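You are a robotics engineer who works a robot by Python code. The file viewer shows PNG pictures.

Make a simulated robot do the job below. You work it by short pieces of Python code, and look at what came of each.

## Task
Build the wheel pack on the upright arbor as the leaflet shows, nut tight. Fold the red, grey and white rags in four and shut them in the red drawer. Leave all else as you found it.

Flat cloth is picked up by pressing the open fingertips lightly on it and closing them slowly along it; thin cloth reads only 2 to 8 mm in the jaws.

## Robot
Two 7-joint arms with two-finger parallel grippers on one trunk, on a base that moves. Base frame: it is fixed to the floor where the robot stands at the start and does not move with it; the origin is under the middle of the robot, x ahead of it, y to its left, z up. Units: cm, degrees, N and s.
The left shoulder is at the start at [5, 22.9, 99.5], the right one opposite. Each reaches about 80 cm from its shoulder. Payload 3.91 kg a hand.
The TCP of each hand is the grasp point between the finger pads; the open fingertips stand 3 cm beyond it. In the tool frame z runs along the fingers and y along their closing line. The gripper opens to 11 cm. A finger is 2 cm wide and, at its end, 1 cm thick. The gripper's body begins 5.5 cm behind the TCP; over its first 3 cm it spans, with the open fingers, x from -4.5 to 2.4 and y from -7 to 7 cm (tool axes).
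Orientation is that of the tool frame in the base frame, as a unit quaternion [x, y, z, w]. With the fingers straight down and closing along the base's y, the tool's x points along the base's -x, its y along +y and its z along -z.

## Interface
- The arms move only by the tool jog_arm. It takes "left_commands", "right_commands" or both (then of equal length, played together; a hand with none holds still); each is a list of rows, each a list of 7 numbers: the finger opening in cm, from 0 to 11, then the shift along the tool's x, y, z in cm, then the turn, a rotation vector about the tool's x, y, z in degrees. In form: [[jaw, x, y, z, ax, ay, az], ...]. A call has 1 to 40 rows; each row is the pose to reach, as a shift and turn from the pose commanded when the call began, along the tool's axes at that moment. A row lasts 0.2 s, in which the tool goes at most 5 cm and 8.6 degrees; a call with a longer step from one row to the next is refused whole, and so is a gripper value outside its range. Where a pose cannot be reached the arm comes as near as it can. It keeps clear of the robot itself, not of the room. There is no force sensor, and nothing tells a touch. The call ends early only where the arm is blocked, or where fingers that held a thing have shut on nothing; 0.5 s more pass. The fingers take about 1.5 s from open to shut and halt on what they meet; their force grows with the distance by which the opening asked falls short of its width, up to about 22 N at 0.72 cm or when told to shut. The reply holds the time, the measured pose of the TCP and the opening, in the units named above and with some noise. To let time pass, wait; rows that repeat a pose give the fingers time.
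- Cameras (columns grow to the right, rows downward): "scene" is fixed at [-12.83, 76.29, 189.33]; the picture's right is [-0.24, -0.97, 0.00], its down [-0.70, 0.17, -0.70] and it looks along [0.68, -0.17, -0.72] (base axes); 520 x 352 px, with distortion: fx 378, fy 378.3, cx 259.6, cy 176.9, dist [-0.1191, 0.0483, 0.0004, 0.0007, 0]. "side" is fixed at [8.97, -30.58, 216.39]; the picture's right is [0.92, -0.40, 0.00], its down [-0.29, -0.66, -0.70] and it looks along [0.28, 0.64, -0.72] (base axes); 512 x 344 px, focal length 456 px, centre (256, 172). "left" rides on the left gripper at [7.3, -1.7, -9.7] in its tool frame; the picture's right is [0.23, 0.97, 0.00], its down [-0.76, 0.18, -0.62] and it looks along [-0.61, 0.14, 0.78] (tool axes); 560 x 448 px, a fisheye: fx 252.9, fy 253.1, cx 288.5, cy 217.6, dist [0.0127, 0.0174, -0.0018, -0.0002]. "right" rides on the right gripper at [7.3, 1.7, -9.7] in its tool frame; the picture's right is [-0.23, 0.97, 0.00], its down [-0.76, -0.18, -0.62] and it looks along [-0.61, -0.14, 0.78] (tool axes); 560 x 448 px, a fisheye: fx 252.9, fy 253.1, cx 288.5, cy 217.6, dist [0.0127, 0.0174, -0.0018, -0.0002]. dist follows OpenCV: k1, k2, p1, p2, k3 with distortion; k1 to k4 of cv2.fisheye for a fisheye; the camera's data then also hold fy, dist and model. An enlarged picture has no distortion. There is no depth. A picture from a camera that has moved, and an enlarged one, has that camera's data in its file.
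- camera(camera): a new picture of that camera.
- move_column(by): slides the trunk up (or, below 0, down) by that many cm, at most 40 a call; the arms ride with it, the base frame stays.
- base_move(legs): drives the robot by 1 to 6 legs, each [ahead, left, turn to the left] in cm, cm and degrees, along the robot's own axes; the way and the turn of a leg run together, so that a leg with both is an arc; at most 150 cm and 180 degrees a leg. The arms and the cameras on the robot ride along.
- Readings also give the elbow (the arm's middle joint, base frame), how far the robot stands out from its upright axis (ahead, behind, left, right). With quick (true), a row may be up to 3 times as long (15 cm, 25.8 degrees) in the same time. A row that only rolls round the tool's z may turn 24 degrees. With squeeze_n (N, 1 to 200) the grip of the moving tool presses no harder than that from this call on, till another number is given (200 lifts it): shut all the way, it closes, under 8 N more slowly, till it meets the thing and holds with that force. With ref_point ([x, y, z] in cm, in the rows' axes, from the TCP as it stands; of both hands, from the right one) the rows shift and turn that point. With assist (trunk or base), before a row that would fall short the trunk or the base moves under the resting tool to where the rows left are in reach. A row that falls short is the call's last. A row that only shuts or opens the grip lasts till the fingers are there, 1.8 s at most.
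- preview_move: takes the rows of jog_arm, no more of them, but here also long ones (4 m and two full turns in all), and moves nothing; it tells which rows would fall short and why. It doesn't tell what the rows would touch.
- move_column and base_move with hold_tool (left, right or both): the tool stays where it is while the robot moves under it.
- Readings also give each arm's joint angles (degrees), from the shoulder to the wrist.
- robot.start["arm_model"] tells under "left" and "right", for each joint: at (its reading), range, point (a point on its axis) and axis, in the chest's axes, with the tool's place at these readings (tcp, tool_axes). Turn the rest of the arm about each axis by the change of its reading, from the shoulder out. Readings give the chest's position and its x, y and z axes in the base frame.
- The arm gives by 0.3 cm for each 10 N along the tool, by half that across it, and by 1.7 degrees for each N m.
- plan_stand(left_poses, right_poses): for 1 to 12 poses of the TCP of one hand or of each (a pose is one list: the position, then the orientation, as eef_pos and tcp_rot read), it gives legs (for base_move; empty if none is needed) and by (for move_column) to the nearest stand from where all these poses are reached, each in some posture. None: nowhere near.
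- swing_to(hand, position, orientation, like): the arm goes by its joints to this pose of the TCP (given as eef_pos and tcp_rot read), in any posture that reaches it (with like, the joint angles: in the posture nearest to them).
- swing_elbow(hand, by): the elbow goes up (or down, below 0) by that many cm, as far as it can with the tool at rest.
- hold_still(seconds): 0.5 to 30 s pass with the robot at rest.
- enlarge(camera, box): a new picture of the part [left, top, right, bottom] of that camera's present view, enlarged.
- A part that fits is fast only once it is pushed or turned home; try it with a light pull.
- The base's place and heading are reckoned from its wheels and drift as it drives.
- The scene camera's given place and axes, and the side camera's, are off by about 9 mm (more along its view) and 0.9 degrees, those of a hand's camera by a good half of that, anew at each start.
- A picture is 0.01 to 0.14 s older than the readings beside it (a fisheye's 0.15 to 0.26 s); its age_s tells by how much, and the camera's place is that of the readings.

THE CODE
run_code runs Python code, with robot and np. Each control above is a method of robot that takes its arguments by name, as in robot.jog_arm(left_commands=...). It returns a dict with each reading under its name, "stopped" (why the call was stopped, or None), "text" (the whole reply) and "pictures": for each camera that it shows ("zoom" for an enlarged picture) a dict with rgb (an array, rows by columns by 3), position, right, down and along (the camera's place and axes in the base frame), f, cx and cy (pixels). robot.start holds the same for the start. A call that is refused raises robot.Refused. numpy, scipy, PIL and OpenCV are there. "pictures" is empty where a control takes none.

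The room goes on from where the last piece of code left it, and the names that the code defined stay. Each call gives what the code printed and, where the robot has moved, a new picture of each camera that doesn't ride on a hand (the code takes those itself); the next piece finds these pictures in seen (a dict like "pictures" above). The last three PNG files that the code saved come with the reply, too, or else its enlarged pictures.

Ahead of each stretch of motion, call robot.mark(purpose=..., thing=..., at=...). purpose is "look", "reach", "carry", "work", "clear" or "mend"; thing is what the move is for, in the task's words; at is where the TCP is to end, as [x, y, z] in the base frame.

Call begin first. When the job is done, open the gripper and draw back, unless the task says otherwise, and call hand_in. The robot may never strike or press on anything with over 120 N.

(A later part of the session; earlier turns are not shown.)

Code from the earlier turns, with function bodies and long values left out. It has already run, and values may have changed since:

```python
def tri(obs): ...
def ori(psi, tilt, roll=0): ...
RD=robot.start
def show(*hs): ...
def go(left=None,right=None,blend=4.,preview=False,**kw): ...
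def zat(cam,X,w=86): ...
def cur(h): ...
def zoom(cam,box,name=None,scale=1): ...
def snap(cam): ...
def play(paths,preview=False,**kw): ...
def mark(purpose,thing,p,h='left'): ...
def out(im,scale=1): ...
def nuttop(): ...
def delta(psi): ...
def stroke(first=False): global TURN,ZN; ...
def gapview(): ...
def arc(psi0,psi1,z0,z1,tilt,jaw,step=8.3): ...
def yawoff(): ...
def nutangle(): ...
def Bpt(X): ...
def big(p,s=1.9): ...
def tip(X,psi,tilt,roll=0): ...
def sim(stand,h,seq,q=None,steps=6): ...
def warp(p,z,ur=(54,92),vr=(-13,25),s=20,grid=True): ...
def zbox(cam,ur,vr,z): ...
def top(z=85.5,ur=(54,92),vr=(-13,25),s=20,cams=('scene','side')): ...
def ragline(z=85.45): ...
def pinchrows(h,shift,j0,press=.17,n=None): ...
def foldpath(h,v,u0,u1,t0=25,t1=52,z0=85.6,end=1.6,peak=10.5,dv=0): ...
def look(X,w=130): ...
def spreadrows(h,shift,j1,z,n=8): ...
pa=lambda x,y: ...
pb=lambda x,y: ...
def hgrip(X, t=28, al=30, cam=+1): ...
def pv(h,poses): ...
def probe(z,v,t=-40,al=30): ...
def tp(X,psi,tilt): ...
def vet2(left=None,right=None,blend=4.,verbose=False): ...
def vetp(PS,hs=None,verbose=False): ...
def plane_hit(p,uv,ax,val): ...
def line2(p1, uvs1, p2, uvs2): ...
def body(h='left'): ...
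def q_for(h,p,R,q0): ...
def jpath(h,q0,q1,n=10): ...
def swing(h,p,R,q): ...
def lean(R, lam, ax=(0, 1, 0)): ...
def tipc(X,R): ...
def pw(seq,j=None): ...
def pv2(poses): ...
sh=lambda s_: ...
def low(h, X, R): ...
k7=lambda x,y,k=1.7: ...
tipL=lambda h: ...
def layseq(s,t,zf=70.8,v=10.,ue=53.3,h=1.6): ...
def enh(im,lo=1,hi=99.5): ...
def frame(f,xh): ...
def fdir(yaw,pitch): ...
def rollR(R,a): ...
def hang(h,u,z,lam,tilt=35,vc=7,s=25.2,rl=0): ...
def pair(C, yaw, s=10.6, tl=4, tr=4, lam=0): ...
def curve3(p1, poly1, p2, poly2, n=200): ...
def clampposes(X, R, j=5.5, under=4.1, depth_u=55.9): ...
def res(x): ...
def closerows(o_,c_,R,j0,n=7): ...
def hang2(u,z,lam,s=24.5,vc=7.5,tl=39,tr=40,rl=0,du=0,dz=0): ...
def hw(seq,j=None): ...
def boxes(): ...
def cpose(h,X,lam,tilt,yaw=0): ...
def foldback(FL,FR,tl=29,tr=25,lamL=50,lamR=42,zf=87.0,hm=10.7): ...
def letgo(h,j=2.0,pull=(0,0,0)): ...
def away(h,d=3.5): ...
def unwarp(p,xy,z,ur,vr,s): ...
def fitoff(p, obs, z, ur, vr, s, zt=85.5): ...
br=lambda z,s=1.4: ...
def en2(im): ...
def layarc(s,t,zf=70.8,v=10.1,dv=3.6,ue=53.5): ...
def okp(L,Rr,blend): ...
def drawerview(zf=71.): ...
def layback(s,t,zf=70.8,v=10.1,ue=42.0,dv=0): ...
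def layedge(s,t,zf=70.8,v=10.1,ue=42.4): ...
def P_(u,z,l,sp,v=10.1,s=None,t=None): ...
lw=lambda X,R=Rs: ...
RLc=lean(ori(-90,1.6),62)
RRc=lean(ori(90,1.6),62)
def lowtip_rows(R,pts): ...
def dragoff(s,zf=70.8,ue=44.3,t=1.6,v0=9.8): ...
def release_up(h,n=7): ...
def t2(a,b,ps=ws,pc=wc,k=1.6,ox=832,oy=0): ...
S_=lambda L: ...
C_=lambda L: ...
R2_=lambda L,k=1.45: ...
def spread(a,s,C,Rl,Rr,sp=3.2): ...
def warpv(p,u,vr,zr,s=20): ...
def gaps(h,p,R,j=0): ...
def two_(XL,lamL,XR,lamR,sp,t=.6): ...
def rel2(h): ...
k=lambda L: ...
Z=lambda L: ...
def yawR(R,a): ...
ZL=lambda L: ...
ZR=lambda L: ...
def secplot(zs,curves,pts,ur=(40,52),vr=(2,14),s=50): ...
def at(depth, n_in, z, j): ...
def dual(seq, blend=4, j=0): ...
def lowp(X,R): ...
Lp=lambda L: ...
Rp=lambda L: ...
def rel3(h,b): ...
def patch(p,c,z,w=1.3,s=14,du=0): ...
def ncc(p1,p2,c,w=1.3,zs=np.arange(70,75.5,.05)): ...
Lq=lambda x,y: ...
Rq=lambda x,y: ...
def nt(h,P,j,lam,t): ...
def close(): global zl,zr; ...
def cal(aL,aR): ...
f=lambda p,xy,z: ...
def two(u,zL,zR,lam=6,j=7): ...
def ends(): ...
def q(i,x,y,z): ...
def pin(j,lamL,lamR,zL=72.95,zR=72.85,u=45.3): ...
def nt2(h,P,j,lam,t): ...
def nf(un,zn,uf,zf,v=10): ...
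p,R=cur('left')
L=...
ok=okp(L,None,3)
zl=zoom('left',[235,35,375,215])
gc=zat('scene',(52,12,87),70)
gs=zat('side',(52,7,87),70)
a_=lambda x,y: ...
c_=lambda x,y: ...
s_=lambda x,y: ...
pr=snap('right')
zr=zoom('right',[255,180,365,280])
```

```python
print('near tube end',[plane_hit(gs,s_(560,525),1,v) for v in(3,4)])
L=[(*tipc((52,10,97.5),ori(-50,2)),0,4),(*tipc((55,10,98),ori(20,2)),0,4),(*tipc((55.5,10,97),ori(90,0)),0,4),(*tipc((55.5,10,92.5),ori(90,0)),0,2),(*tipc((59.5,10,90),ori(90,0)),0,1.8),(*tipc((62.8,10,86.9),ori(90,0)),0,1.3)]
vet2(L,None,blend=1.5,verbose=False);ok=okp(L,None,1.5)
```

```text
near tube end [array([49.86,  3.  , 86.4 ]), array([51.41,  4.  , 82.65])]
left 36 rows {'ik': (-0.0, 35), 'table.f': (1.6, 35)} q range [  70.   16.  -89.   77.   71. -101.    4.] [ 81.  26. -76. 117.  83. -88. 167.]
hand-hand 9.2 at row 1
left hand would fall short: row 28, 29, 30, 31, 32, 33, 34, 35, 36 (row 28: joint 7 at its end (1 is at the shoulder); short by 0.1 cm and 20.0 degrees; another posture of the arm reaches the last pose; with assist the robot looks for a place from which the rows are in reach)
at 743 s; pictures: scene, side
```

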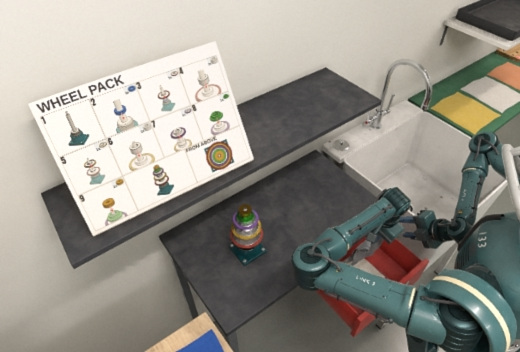

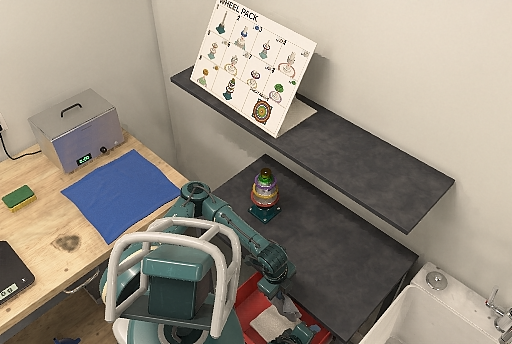

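```python
for ps_ in((62,68,80,90),(55,60,72,84),(50,55,66,78)):
    L=[(*tipc((52,10,97.5),ori(-50,2)),0,4),(*tipc((55,10,98),ori(10,2)),0,4),(*tipc((56,10,97),ori(ps_[0],0)),0,4),(*tipc((56.5,10,92.8),ori(ps_[1],0)),0,2),(*tipc((60,10,90),ori(ps_[2],0)),0,1.8),(*tipc((62.8,10,86.9),ori(ps_[3],0)),0,1.3)]
    print(ps_);vet2(L,None,blend=1.5);okp(L,None,1.5)
print({k_:v for k_,v in RD.items() if 'allow' in k_})
```

```text
(62, 68, 80, 90)
left 33 rows {'ik': (-0.0, 32), 'table.f': (1.6, 32)} q range [ 70.  15. -89.  77.  71. -99.   4.] [ 81.  26. -78. 117.  83. -88. 152.]
hand-hand 9.2 at row 1
left hand would fall short: row 33 (row 33: joint 7 at its end (1 is at the shoulder); short by 0.1 cm and 35.0 degrees; another posture of the arm reaches the last pose; with assist the robot looks for a place from which the rows are in reach)
(55, 60, 72, 84)
left 33 rows {'ik': (-0.0, 32), 'table.f': (1.6, 32)} q range [ 70.  16. -89.  77.  71. -99.   4.] [ 81.  26. -78. 117.  83. -88. 146.]
hand-hand 9.2 at row 1
every row is in reach
(50, 55, 66, 78)
left 32 rows {'ik': (-0.0, 31), 'table.f': (1.6, 31)} q range [ 70.  16. -89.  77.  71. -99.   4.] [ 81.  26. -78. 117.  83. -88. 140.]
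hand-hand 9.1 at row 23
every row is in reach
{"left joints allow a turn about the tool's z of": [180.0, -180.0]}
at 743 s; pictures: scene, side
```

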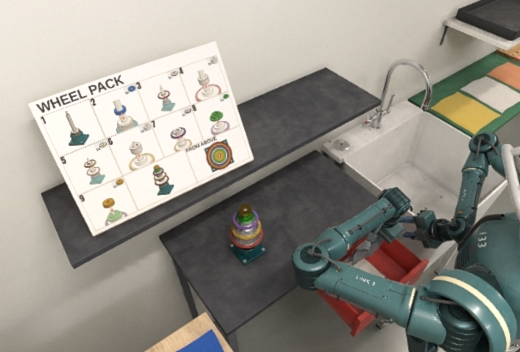

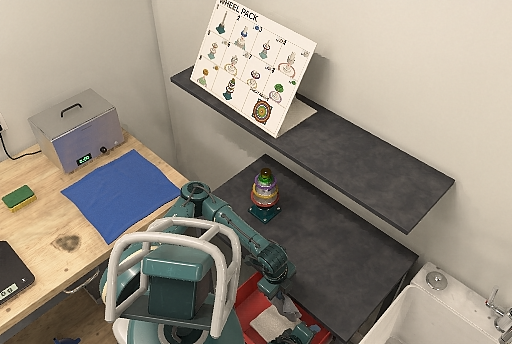

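```python
for ps_ in((80,84,87,88),(70,76,84,88),(62,68,80,88)):
    L=[(*tipc((52,10,97.5),ori(-50,2)),0,4),(*tipc((55,10,98),ori(15,2)),0,4),(*tipc((55.5,10,97),ori(ps_[0],0)),0,4),(*tipc((55.8,10,92.6),ori(ps_[1],0)),0,2),(*tipc((59.7,10,90),ori(ps_[2],0)),0,1.8),(*tipc((62.8,10,86.9),ori(ps_[3],0)),0,1.3)]
    print(ps_);vet2(L,None,blend=1.5);ok=okp(L,None,1.5)
    if ok: break
if ok:
    mark('mend','grey rag',L[-1][0],'left')
    go(L,None,blend=1.5)
    pl=snap('left');pr=snap('right');out([big(pl,1.5),big(pr,1.5)])
    look((58,10,86),86);ps=top(85.8,(48,72),(-3,23),31)
```

```text
(80, 84, 87, 88)
left 34 rows {'ik': (-0.0, 33), 'table.f': (1.6, 33)} q range [  70.   16.  -89.   77.   71. -100.    4.] [ 81.  26. -77. 117.  83. -88. 159.]
hand-hand 9.2 at row 1
every row is in reach
left t=750.1 at [62.92 10.02 89.89] off [ 0.12  0.02 -0.01] rot off [ 0.04  0.16 -0.18] jaw 0.53 q [ 70.  15. -81.  76.  70. -89. 149.] elbow [ 46.  36. 110.]
at 750 s; pictures: scene, side, p346.png, p347.png, p348.png
```

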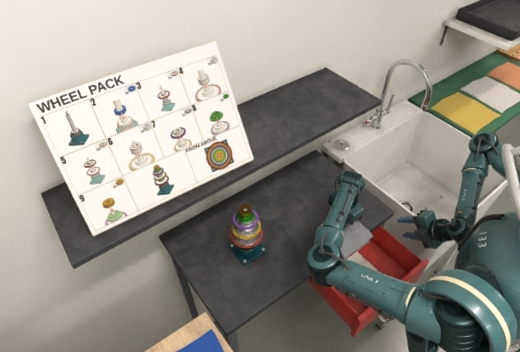

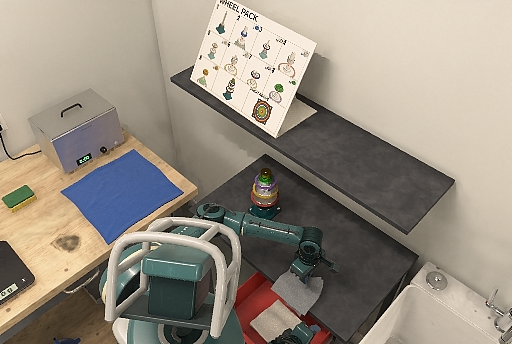

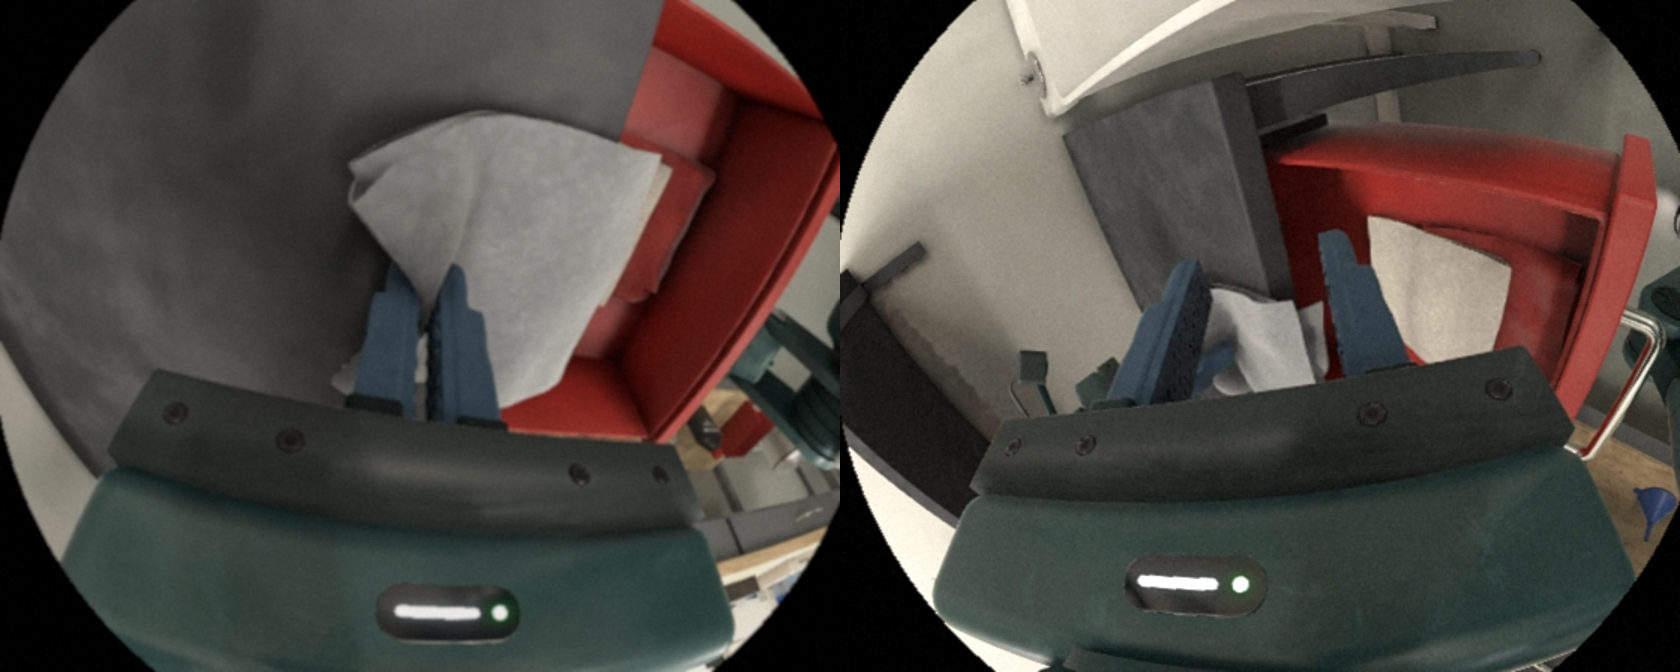

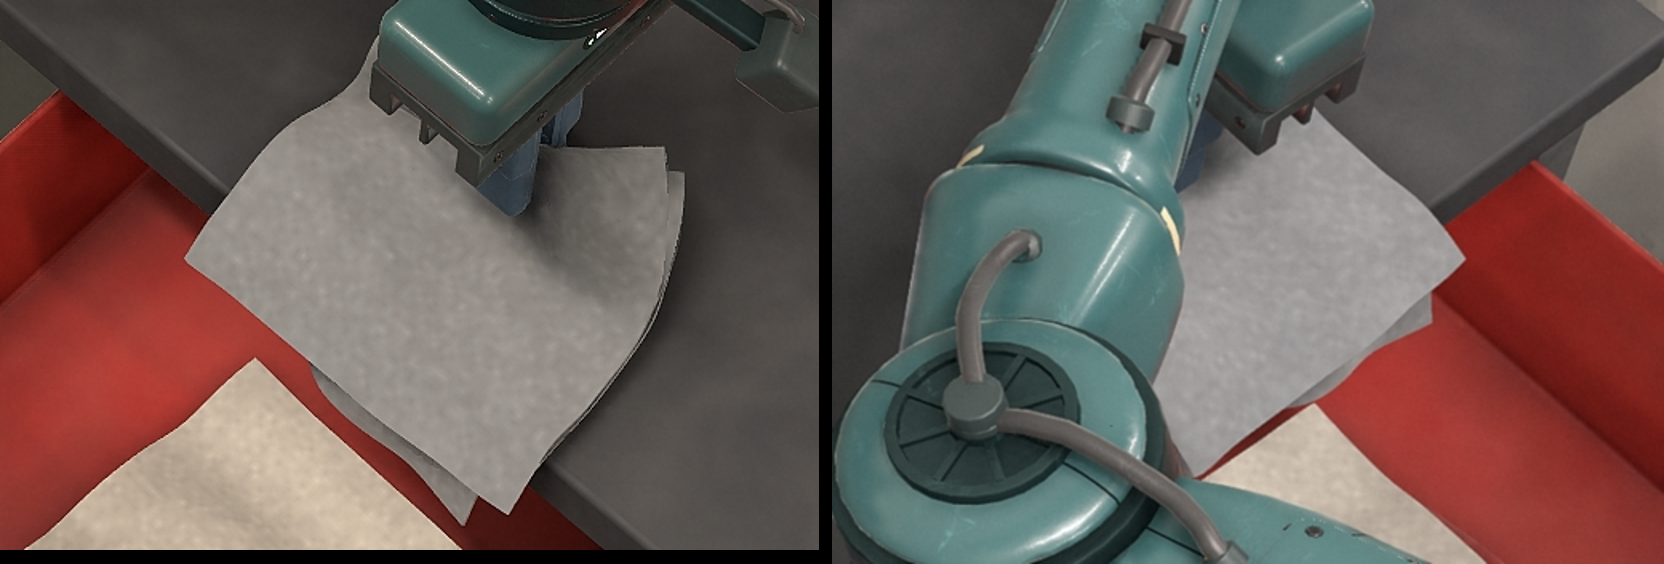

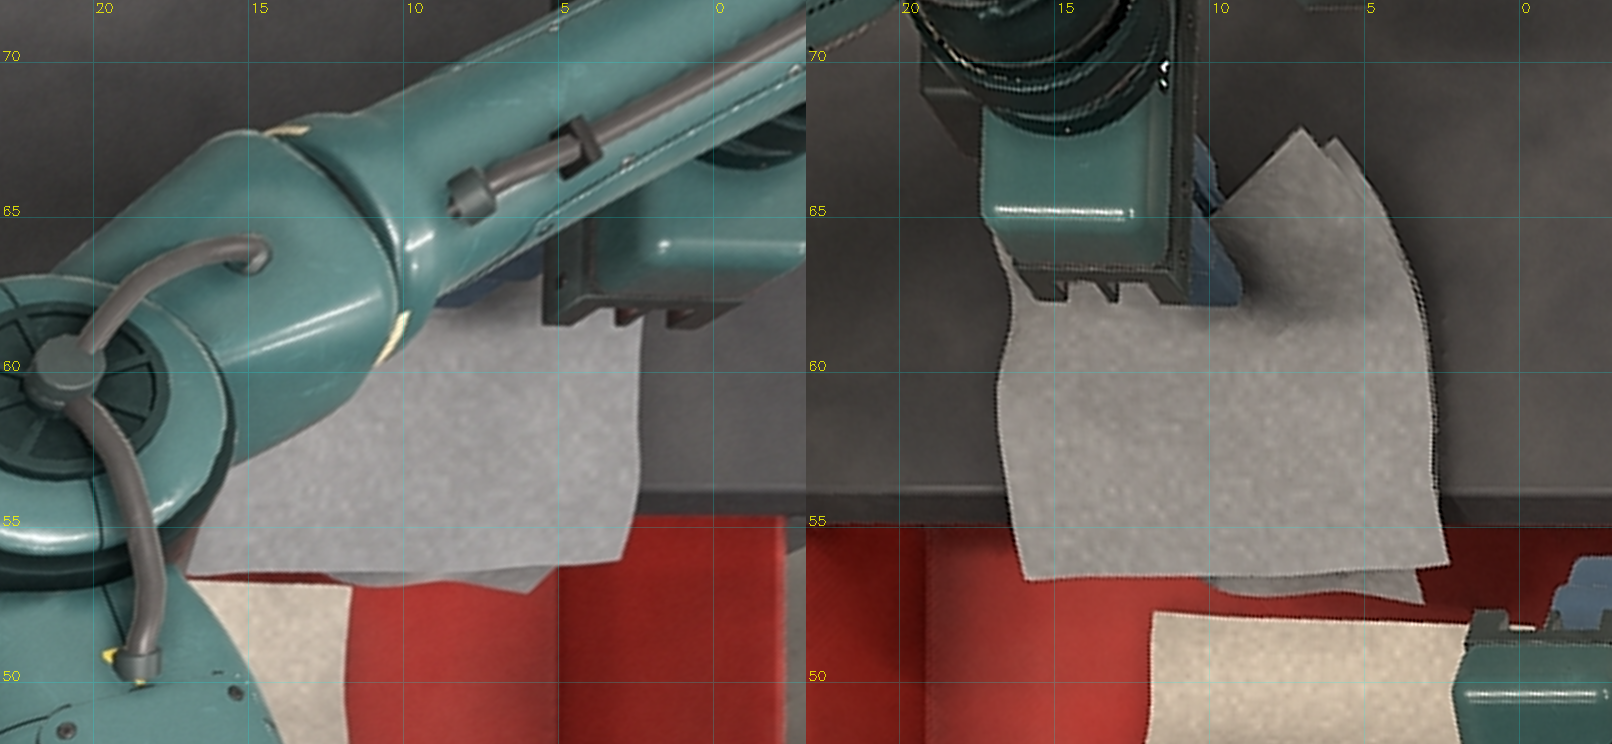

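```python
zr=zoom('right',[230,170,345,280]);zl=zoom('left',[215,60,365,190]);out([en2(big(zl,1.5)),en2(big(zr,1.5))])
gs=zat('side',(56,4,85),50);gc=zat('scene',(55,6,85),50);out([en2(big(gs,1.6)),en2(big(gc,1.6))])
```

```text
at 750 s; pictures: p349.png, p350.png
```

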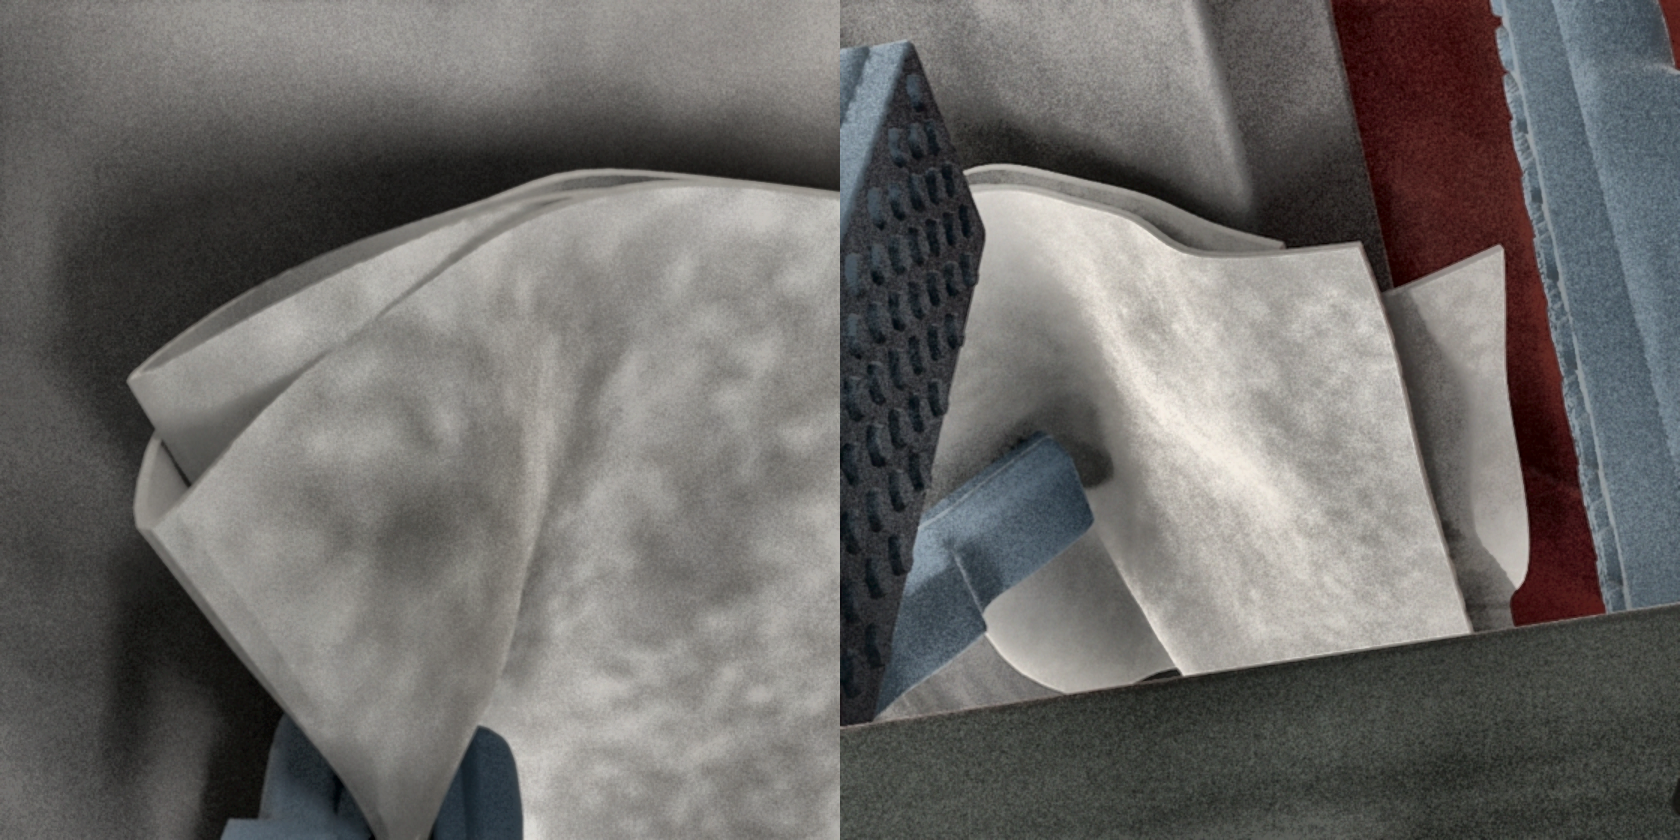

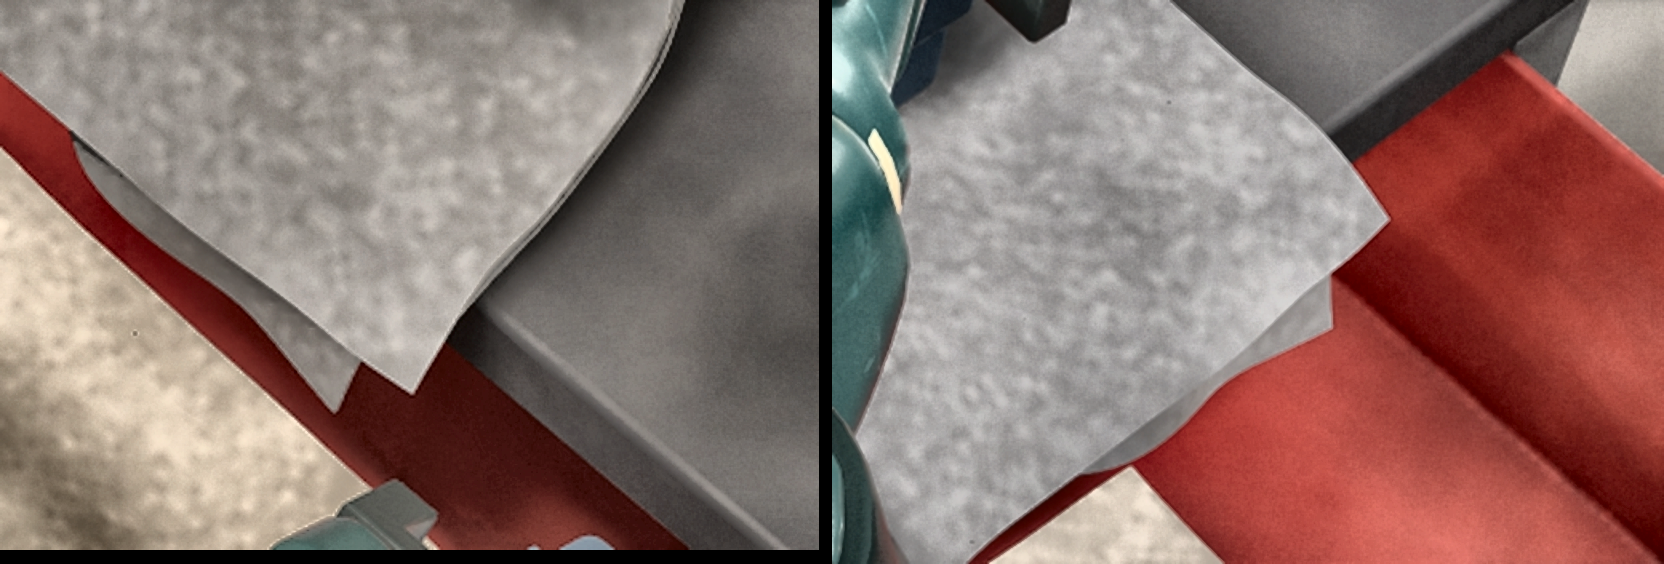

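```python
p,R=cur('left');fw=R[:,1]*np.sign(R[0,1]);P0=p-fw*.27+[0,0,-.75]
rows=[(P0+fw*.27+[0,0,.3],R,0)]+[(P0+fw*j/2,R,j) for j in(1.3,2.6,3.9,5.2,6.5)]+[(P0+fw*3.6+[0,0,dz],R,7.5) for dz in(.8,2.2)]
play({'left':rows})
L=[(*tipc((64,10,93),ori(60,2)),7,3),(*tipc((59,13,94),lean(ori(-10,2),4)),6,4),(*tipc((53,17,93),lean(ori(-70,3),30)),6,4),(*tipc((50.5,17.5,90.5),lean(ori(-90,1.6),52)),6,3)]
vet2(L,None,blend=3);ok=okp(L,None,3)
zl=zoom('left',[150,40,400,280]);zr=zoom('right',[230,150,365,280]);out([en2(big(zl,1.5)),en2(big(zr,1.5))])
look((60,10,86),86);ps=top(85.8,(48,72),(-3,23),31)
```

```text
left 32 rows {'ik': (-0.0, 31), 'table.f': (3.4, 0)} q range [  73.   12. -124.   68.    7.  -99.   31.] [ 84.  39. -80. 139.  75. -83. 142.]
hand-hand 11.5 at row 11
every row is in reach
at 752 s; pictures: scene, side, p351.png, p352.png, p353.png
```

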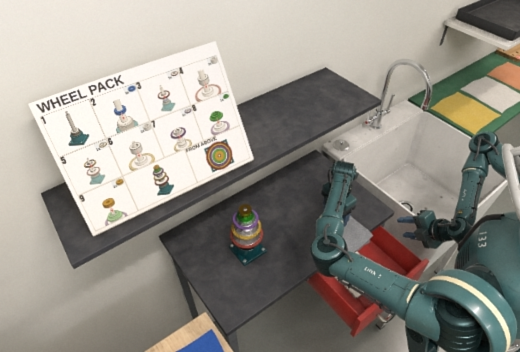

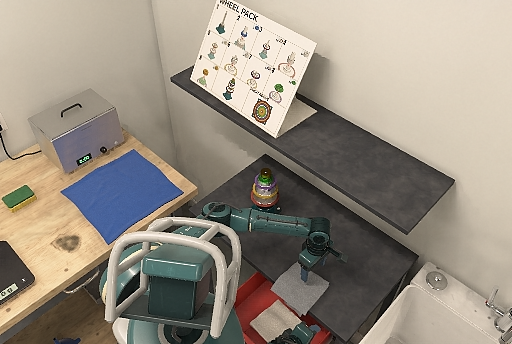

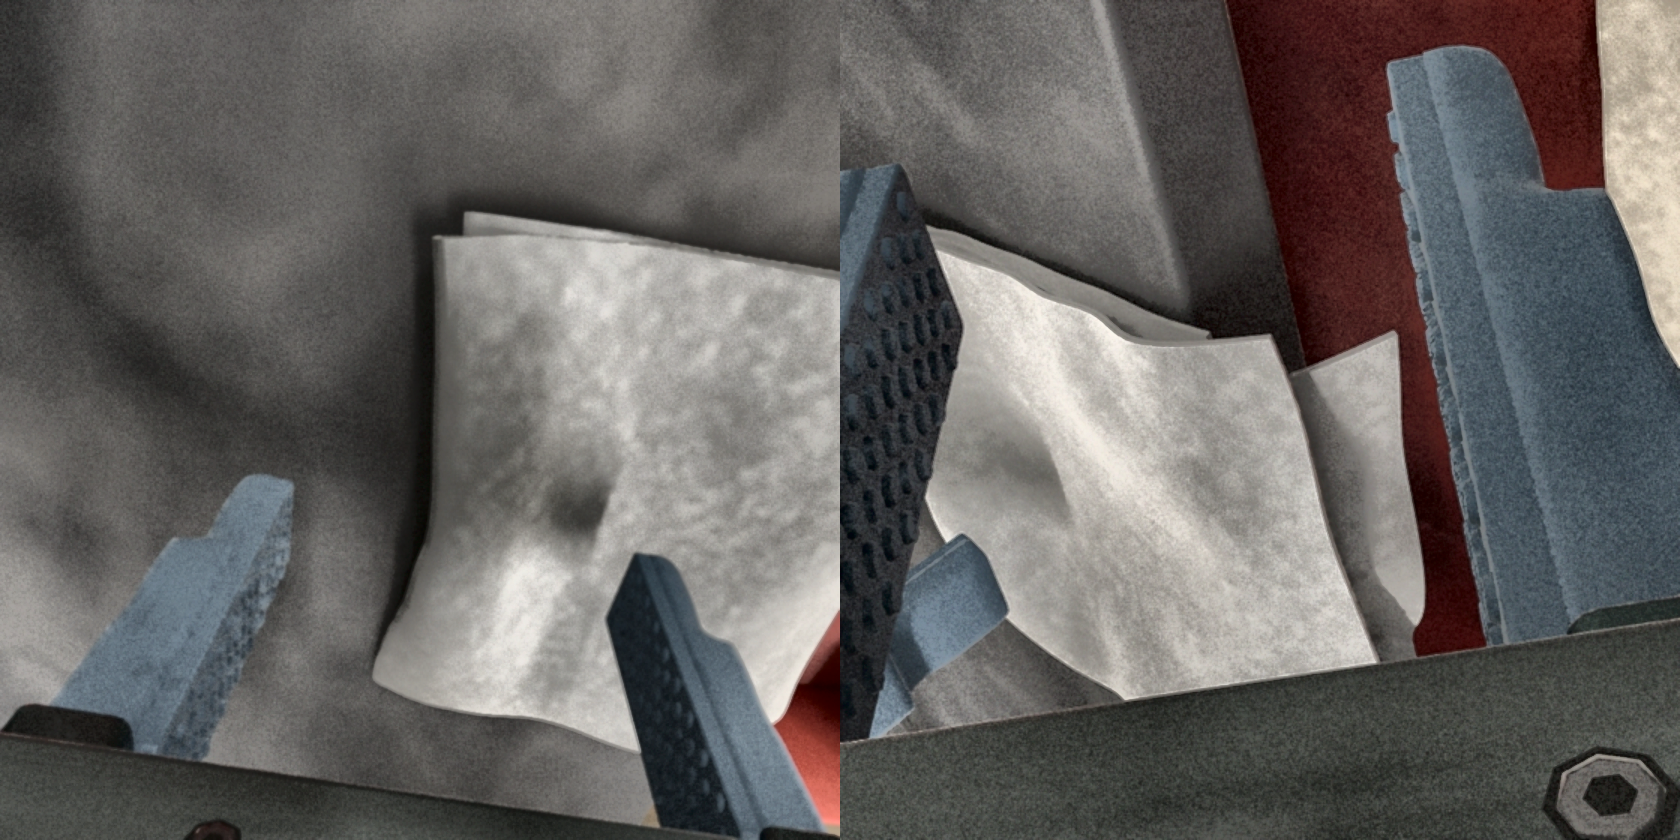

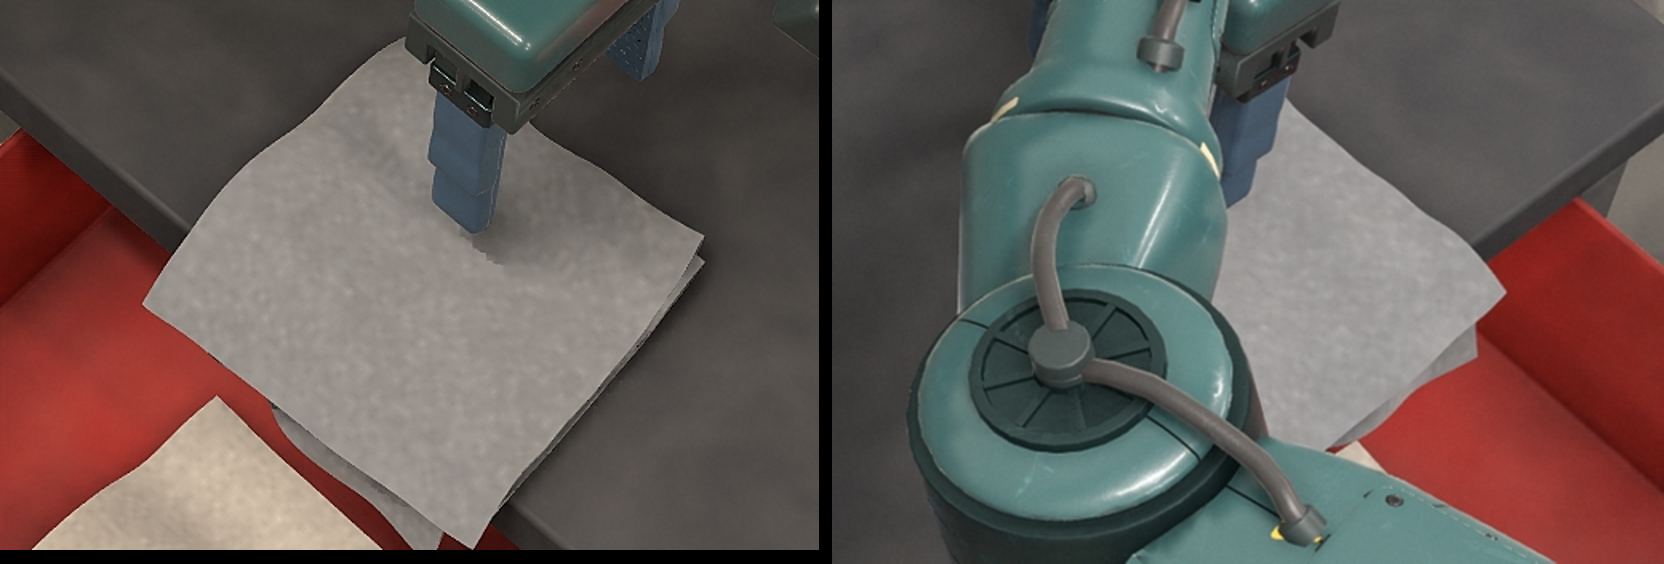

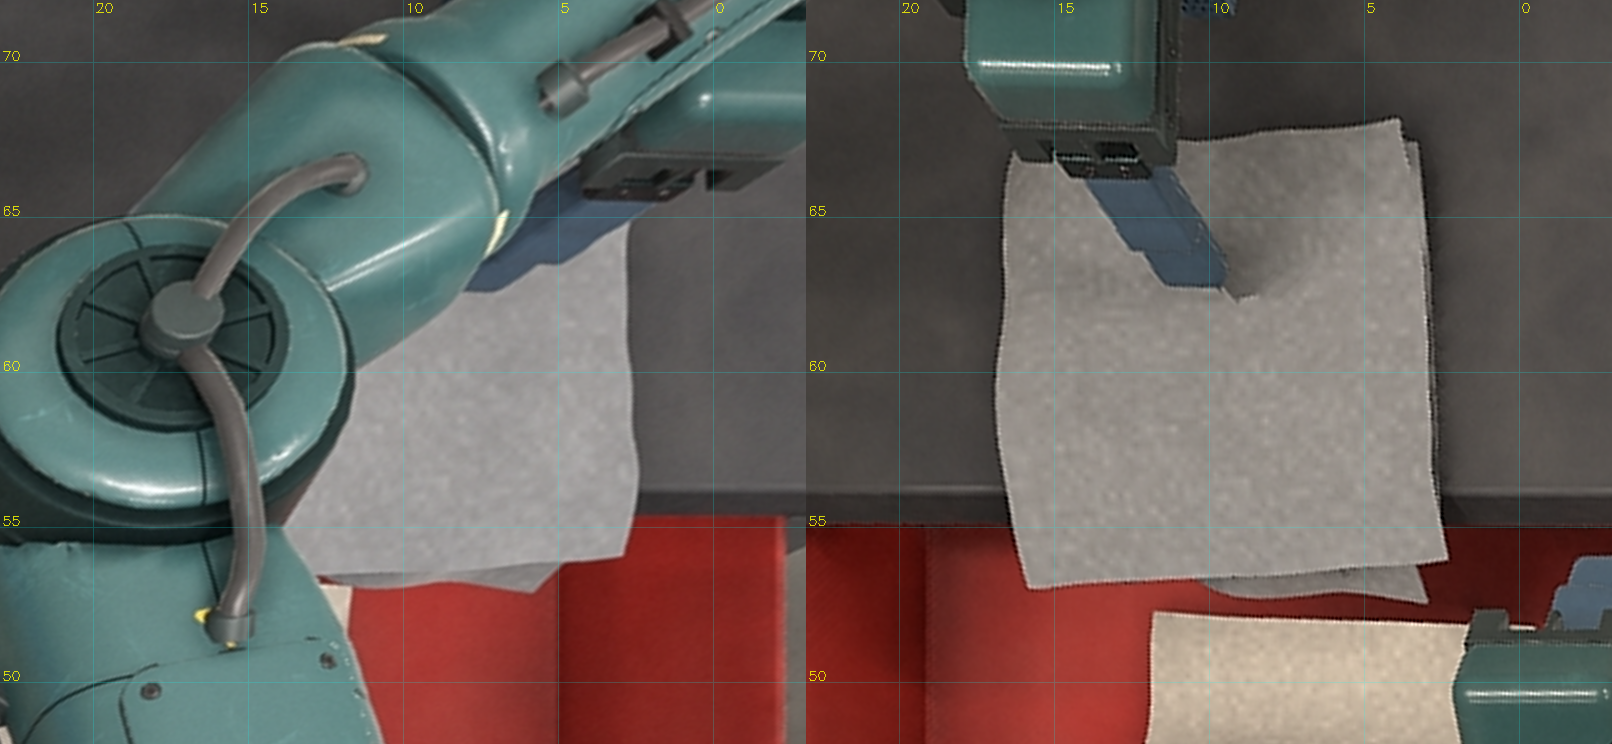

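```python
gs=zat('side',(56,6,85),70);gc=zat('scene',(56,6,85),70)
oL,cL=clampposes((55.8,15.3,85.8),RLc,6,3.6,55.8);oR,cR=clampposes((55.8,4.2,85.8),RRc,6,3.6,55.8)
L=[(*tipc((64,10,93),ori(60,2)),7,3),(*tipc((59,13,94),lean(ori(-10,2),4)),6,4),(*tipc((53,16.5,92),lean(ori(-70,3),32)),6,4),(oL+[-5.2,.3,1.2],RLc,6,3)]
Rr=[(oR+[-5.2,-.6,1.0],RRc,6,1.5)]
vet2(L,Rr,blend=3);ok=okp(L,Rr,3)
if ok:
    go(L,Rr,blend=3)
    zl=zoom('left',[200,110,360,270]);zr=zoom('right',[220,100,380,260]);out([en2(big(zl,1.5)),en2(big(zr,1.5))])
    look((57,10,85),86);ps=top(85.8,(48,72),(-3,23),31)
```

```text
left 33 rows {'ik': (-0.0, 32), 'table.f': (3.4, 0)} q range [  72.   12. -132.   68.   -7. -103.   35.] [ 83.  38. -80. 134.  75. -83. 142.]
right 33 rows {'ik': (-0.0, 32)} q range [  69.   10. -125.  119.   -1. -105.   30.] [  79.   30. -122.  140.   11.  -98.   34.]
hand-hand 3.5 at row 32
every row is in reach
left t=759.4 at [49.4  15.7  87.51] off [0.04 0.02 0.06] rot off [ 0.03  0.03 -0.21] jaw 5.98 q [  69.   25. -128.  126.  -10. -102.   33.] elbow [ 44.  41. 108.]
right t=759.4 at [49.37  3.46 87.22] off [ 0.01 -0.06 -0.04] rot off [-0.01  0.26 -0.09] jaw 6.02 q [  69.   10. -124.  119.   -1. -105.   34.] elbow [ 46. -20. 107.]
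at 759 s; pictures: scene, side, p354.png, p355.png, p356.png
```

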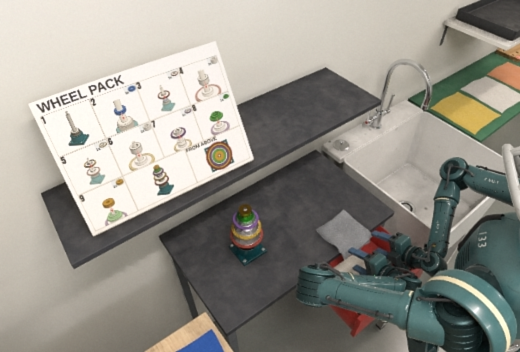

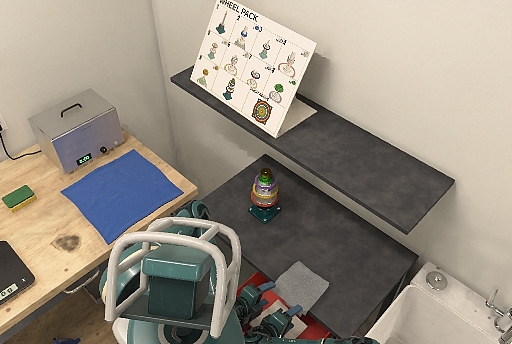

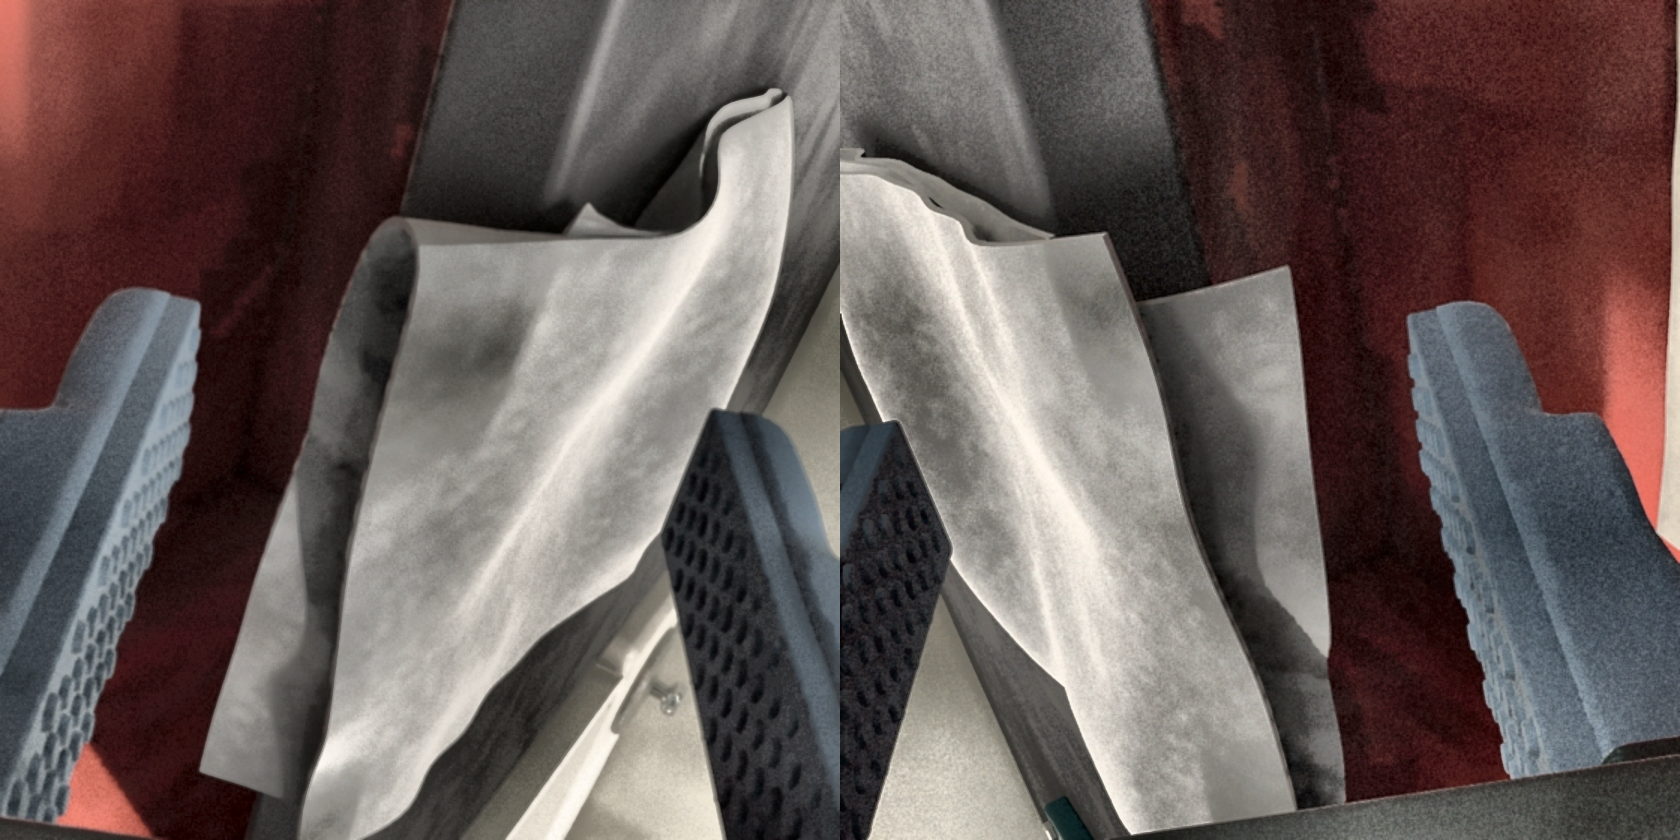

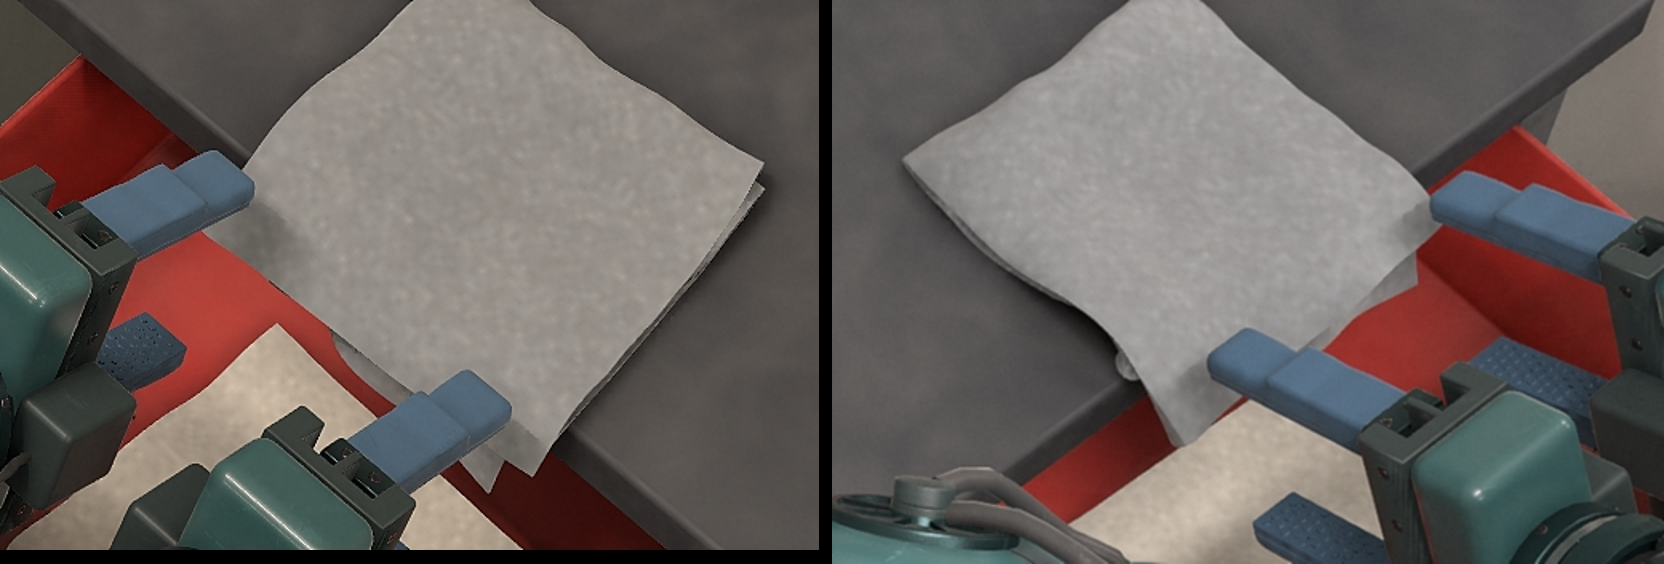

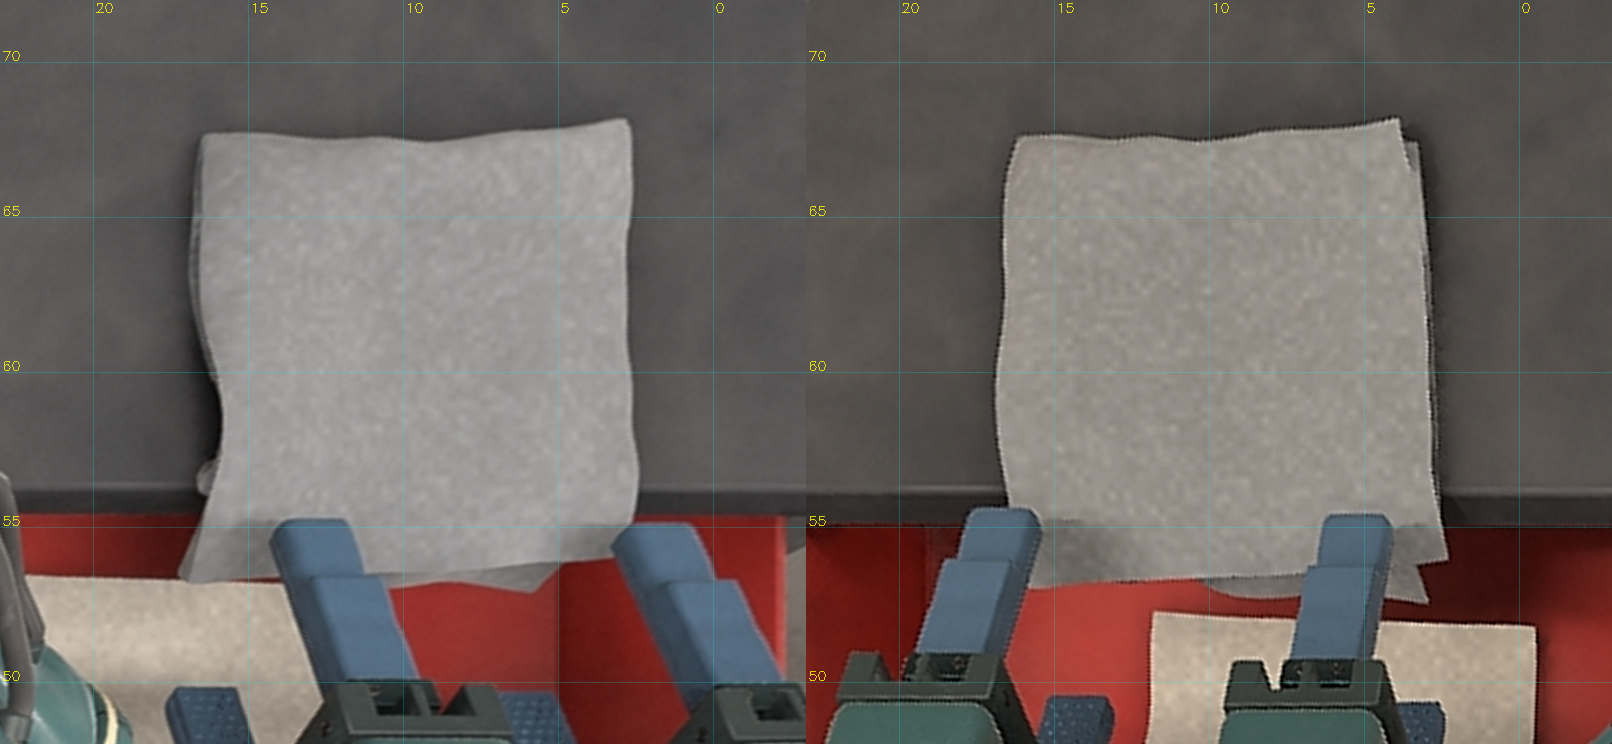

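```python
show('left','right')
pl=snap('left');pr=snap('right')
out([en2(big(pl,1.5)),en2(big(pr,1.5))])
```

```text
left t=759.4 at [49.4  15.7  87.51] off [0.04 0.02 0.06] rot off [ 0.03  0.03 -0.21] jaw 5.98 q [  69.   25. -128.  126.  -10. -102.   33.] elbow [ 44.  41. 108.]
right t=759.4 at [49.37  3.46 87.22] off [ 0.01 -0.06 -0.04] rot off [-0.01  0.26 -0.09] jaw 6.02 q [  69.   10. -124.  119.   -1. -105.   34.] elbow [ 46. -20. 107.]
at 759 s; pictures: p357.png
```

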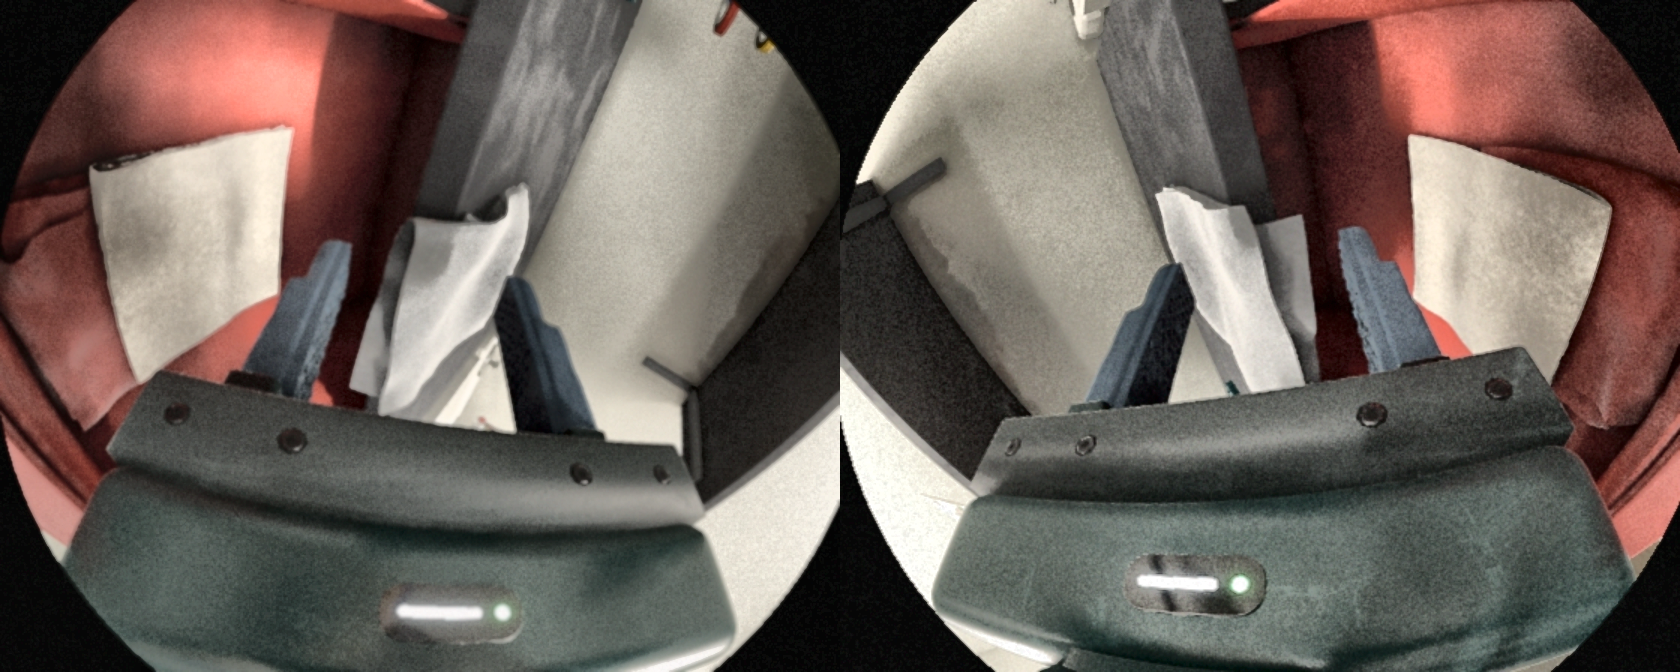

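```python
zl=zoom('left',[200,105,400,285]);zr=zoom('right',[170,95,370,275]);out([en2(big(zl,1.5)),en2(big(zr,1.5))])
look((56,9.5,85),90)
```

```text
at 759 s; pictures: p358.png, p359.png
```

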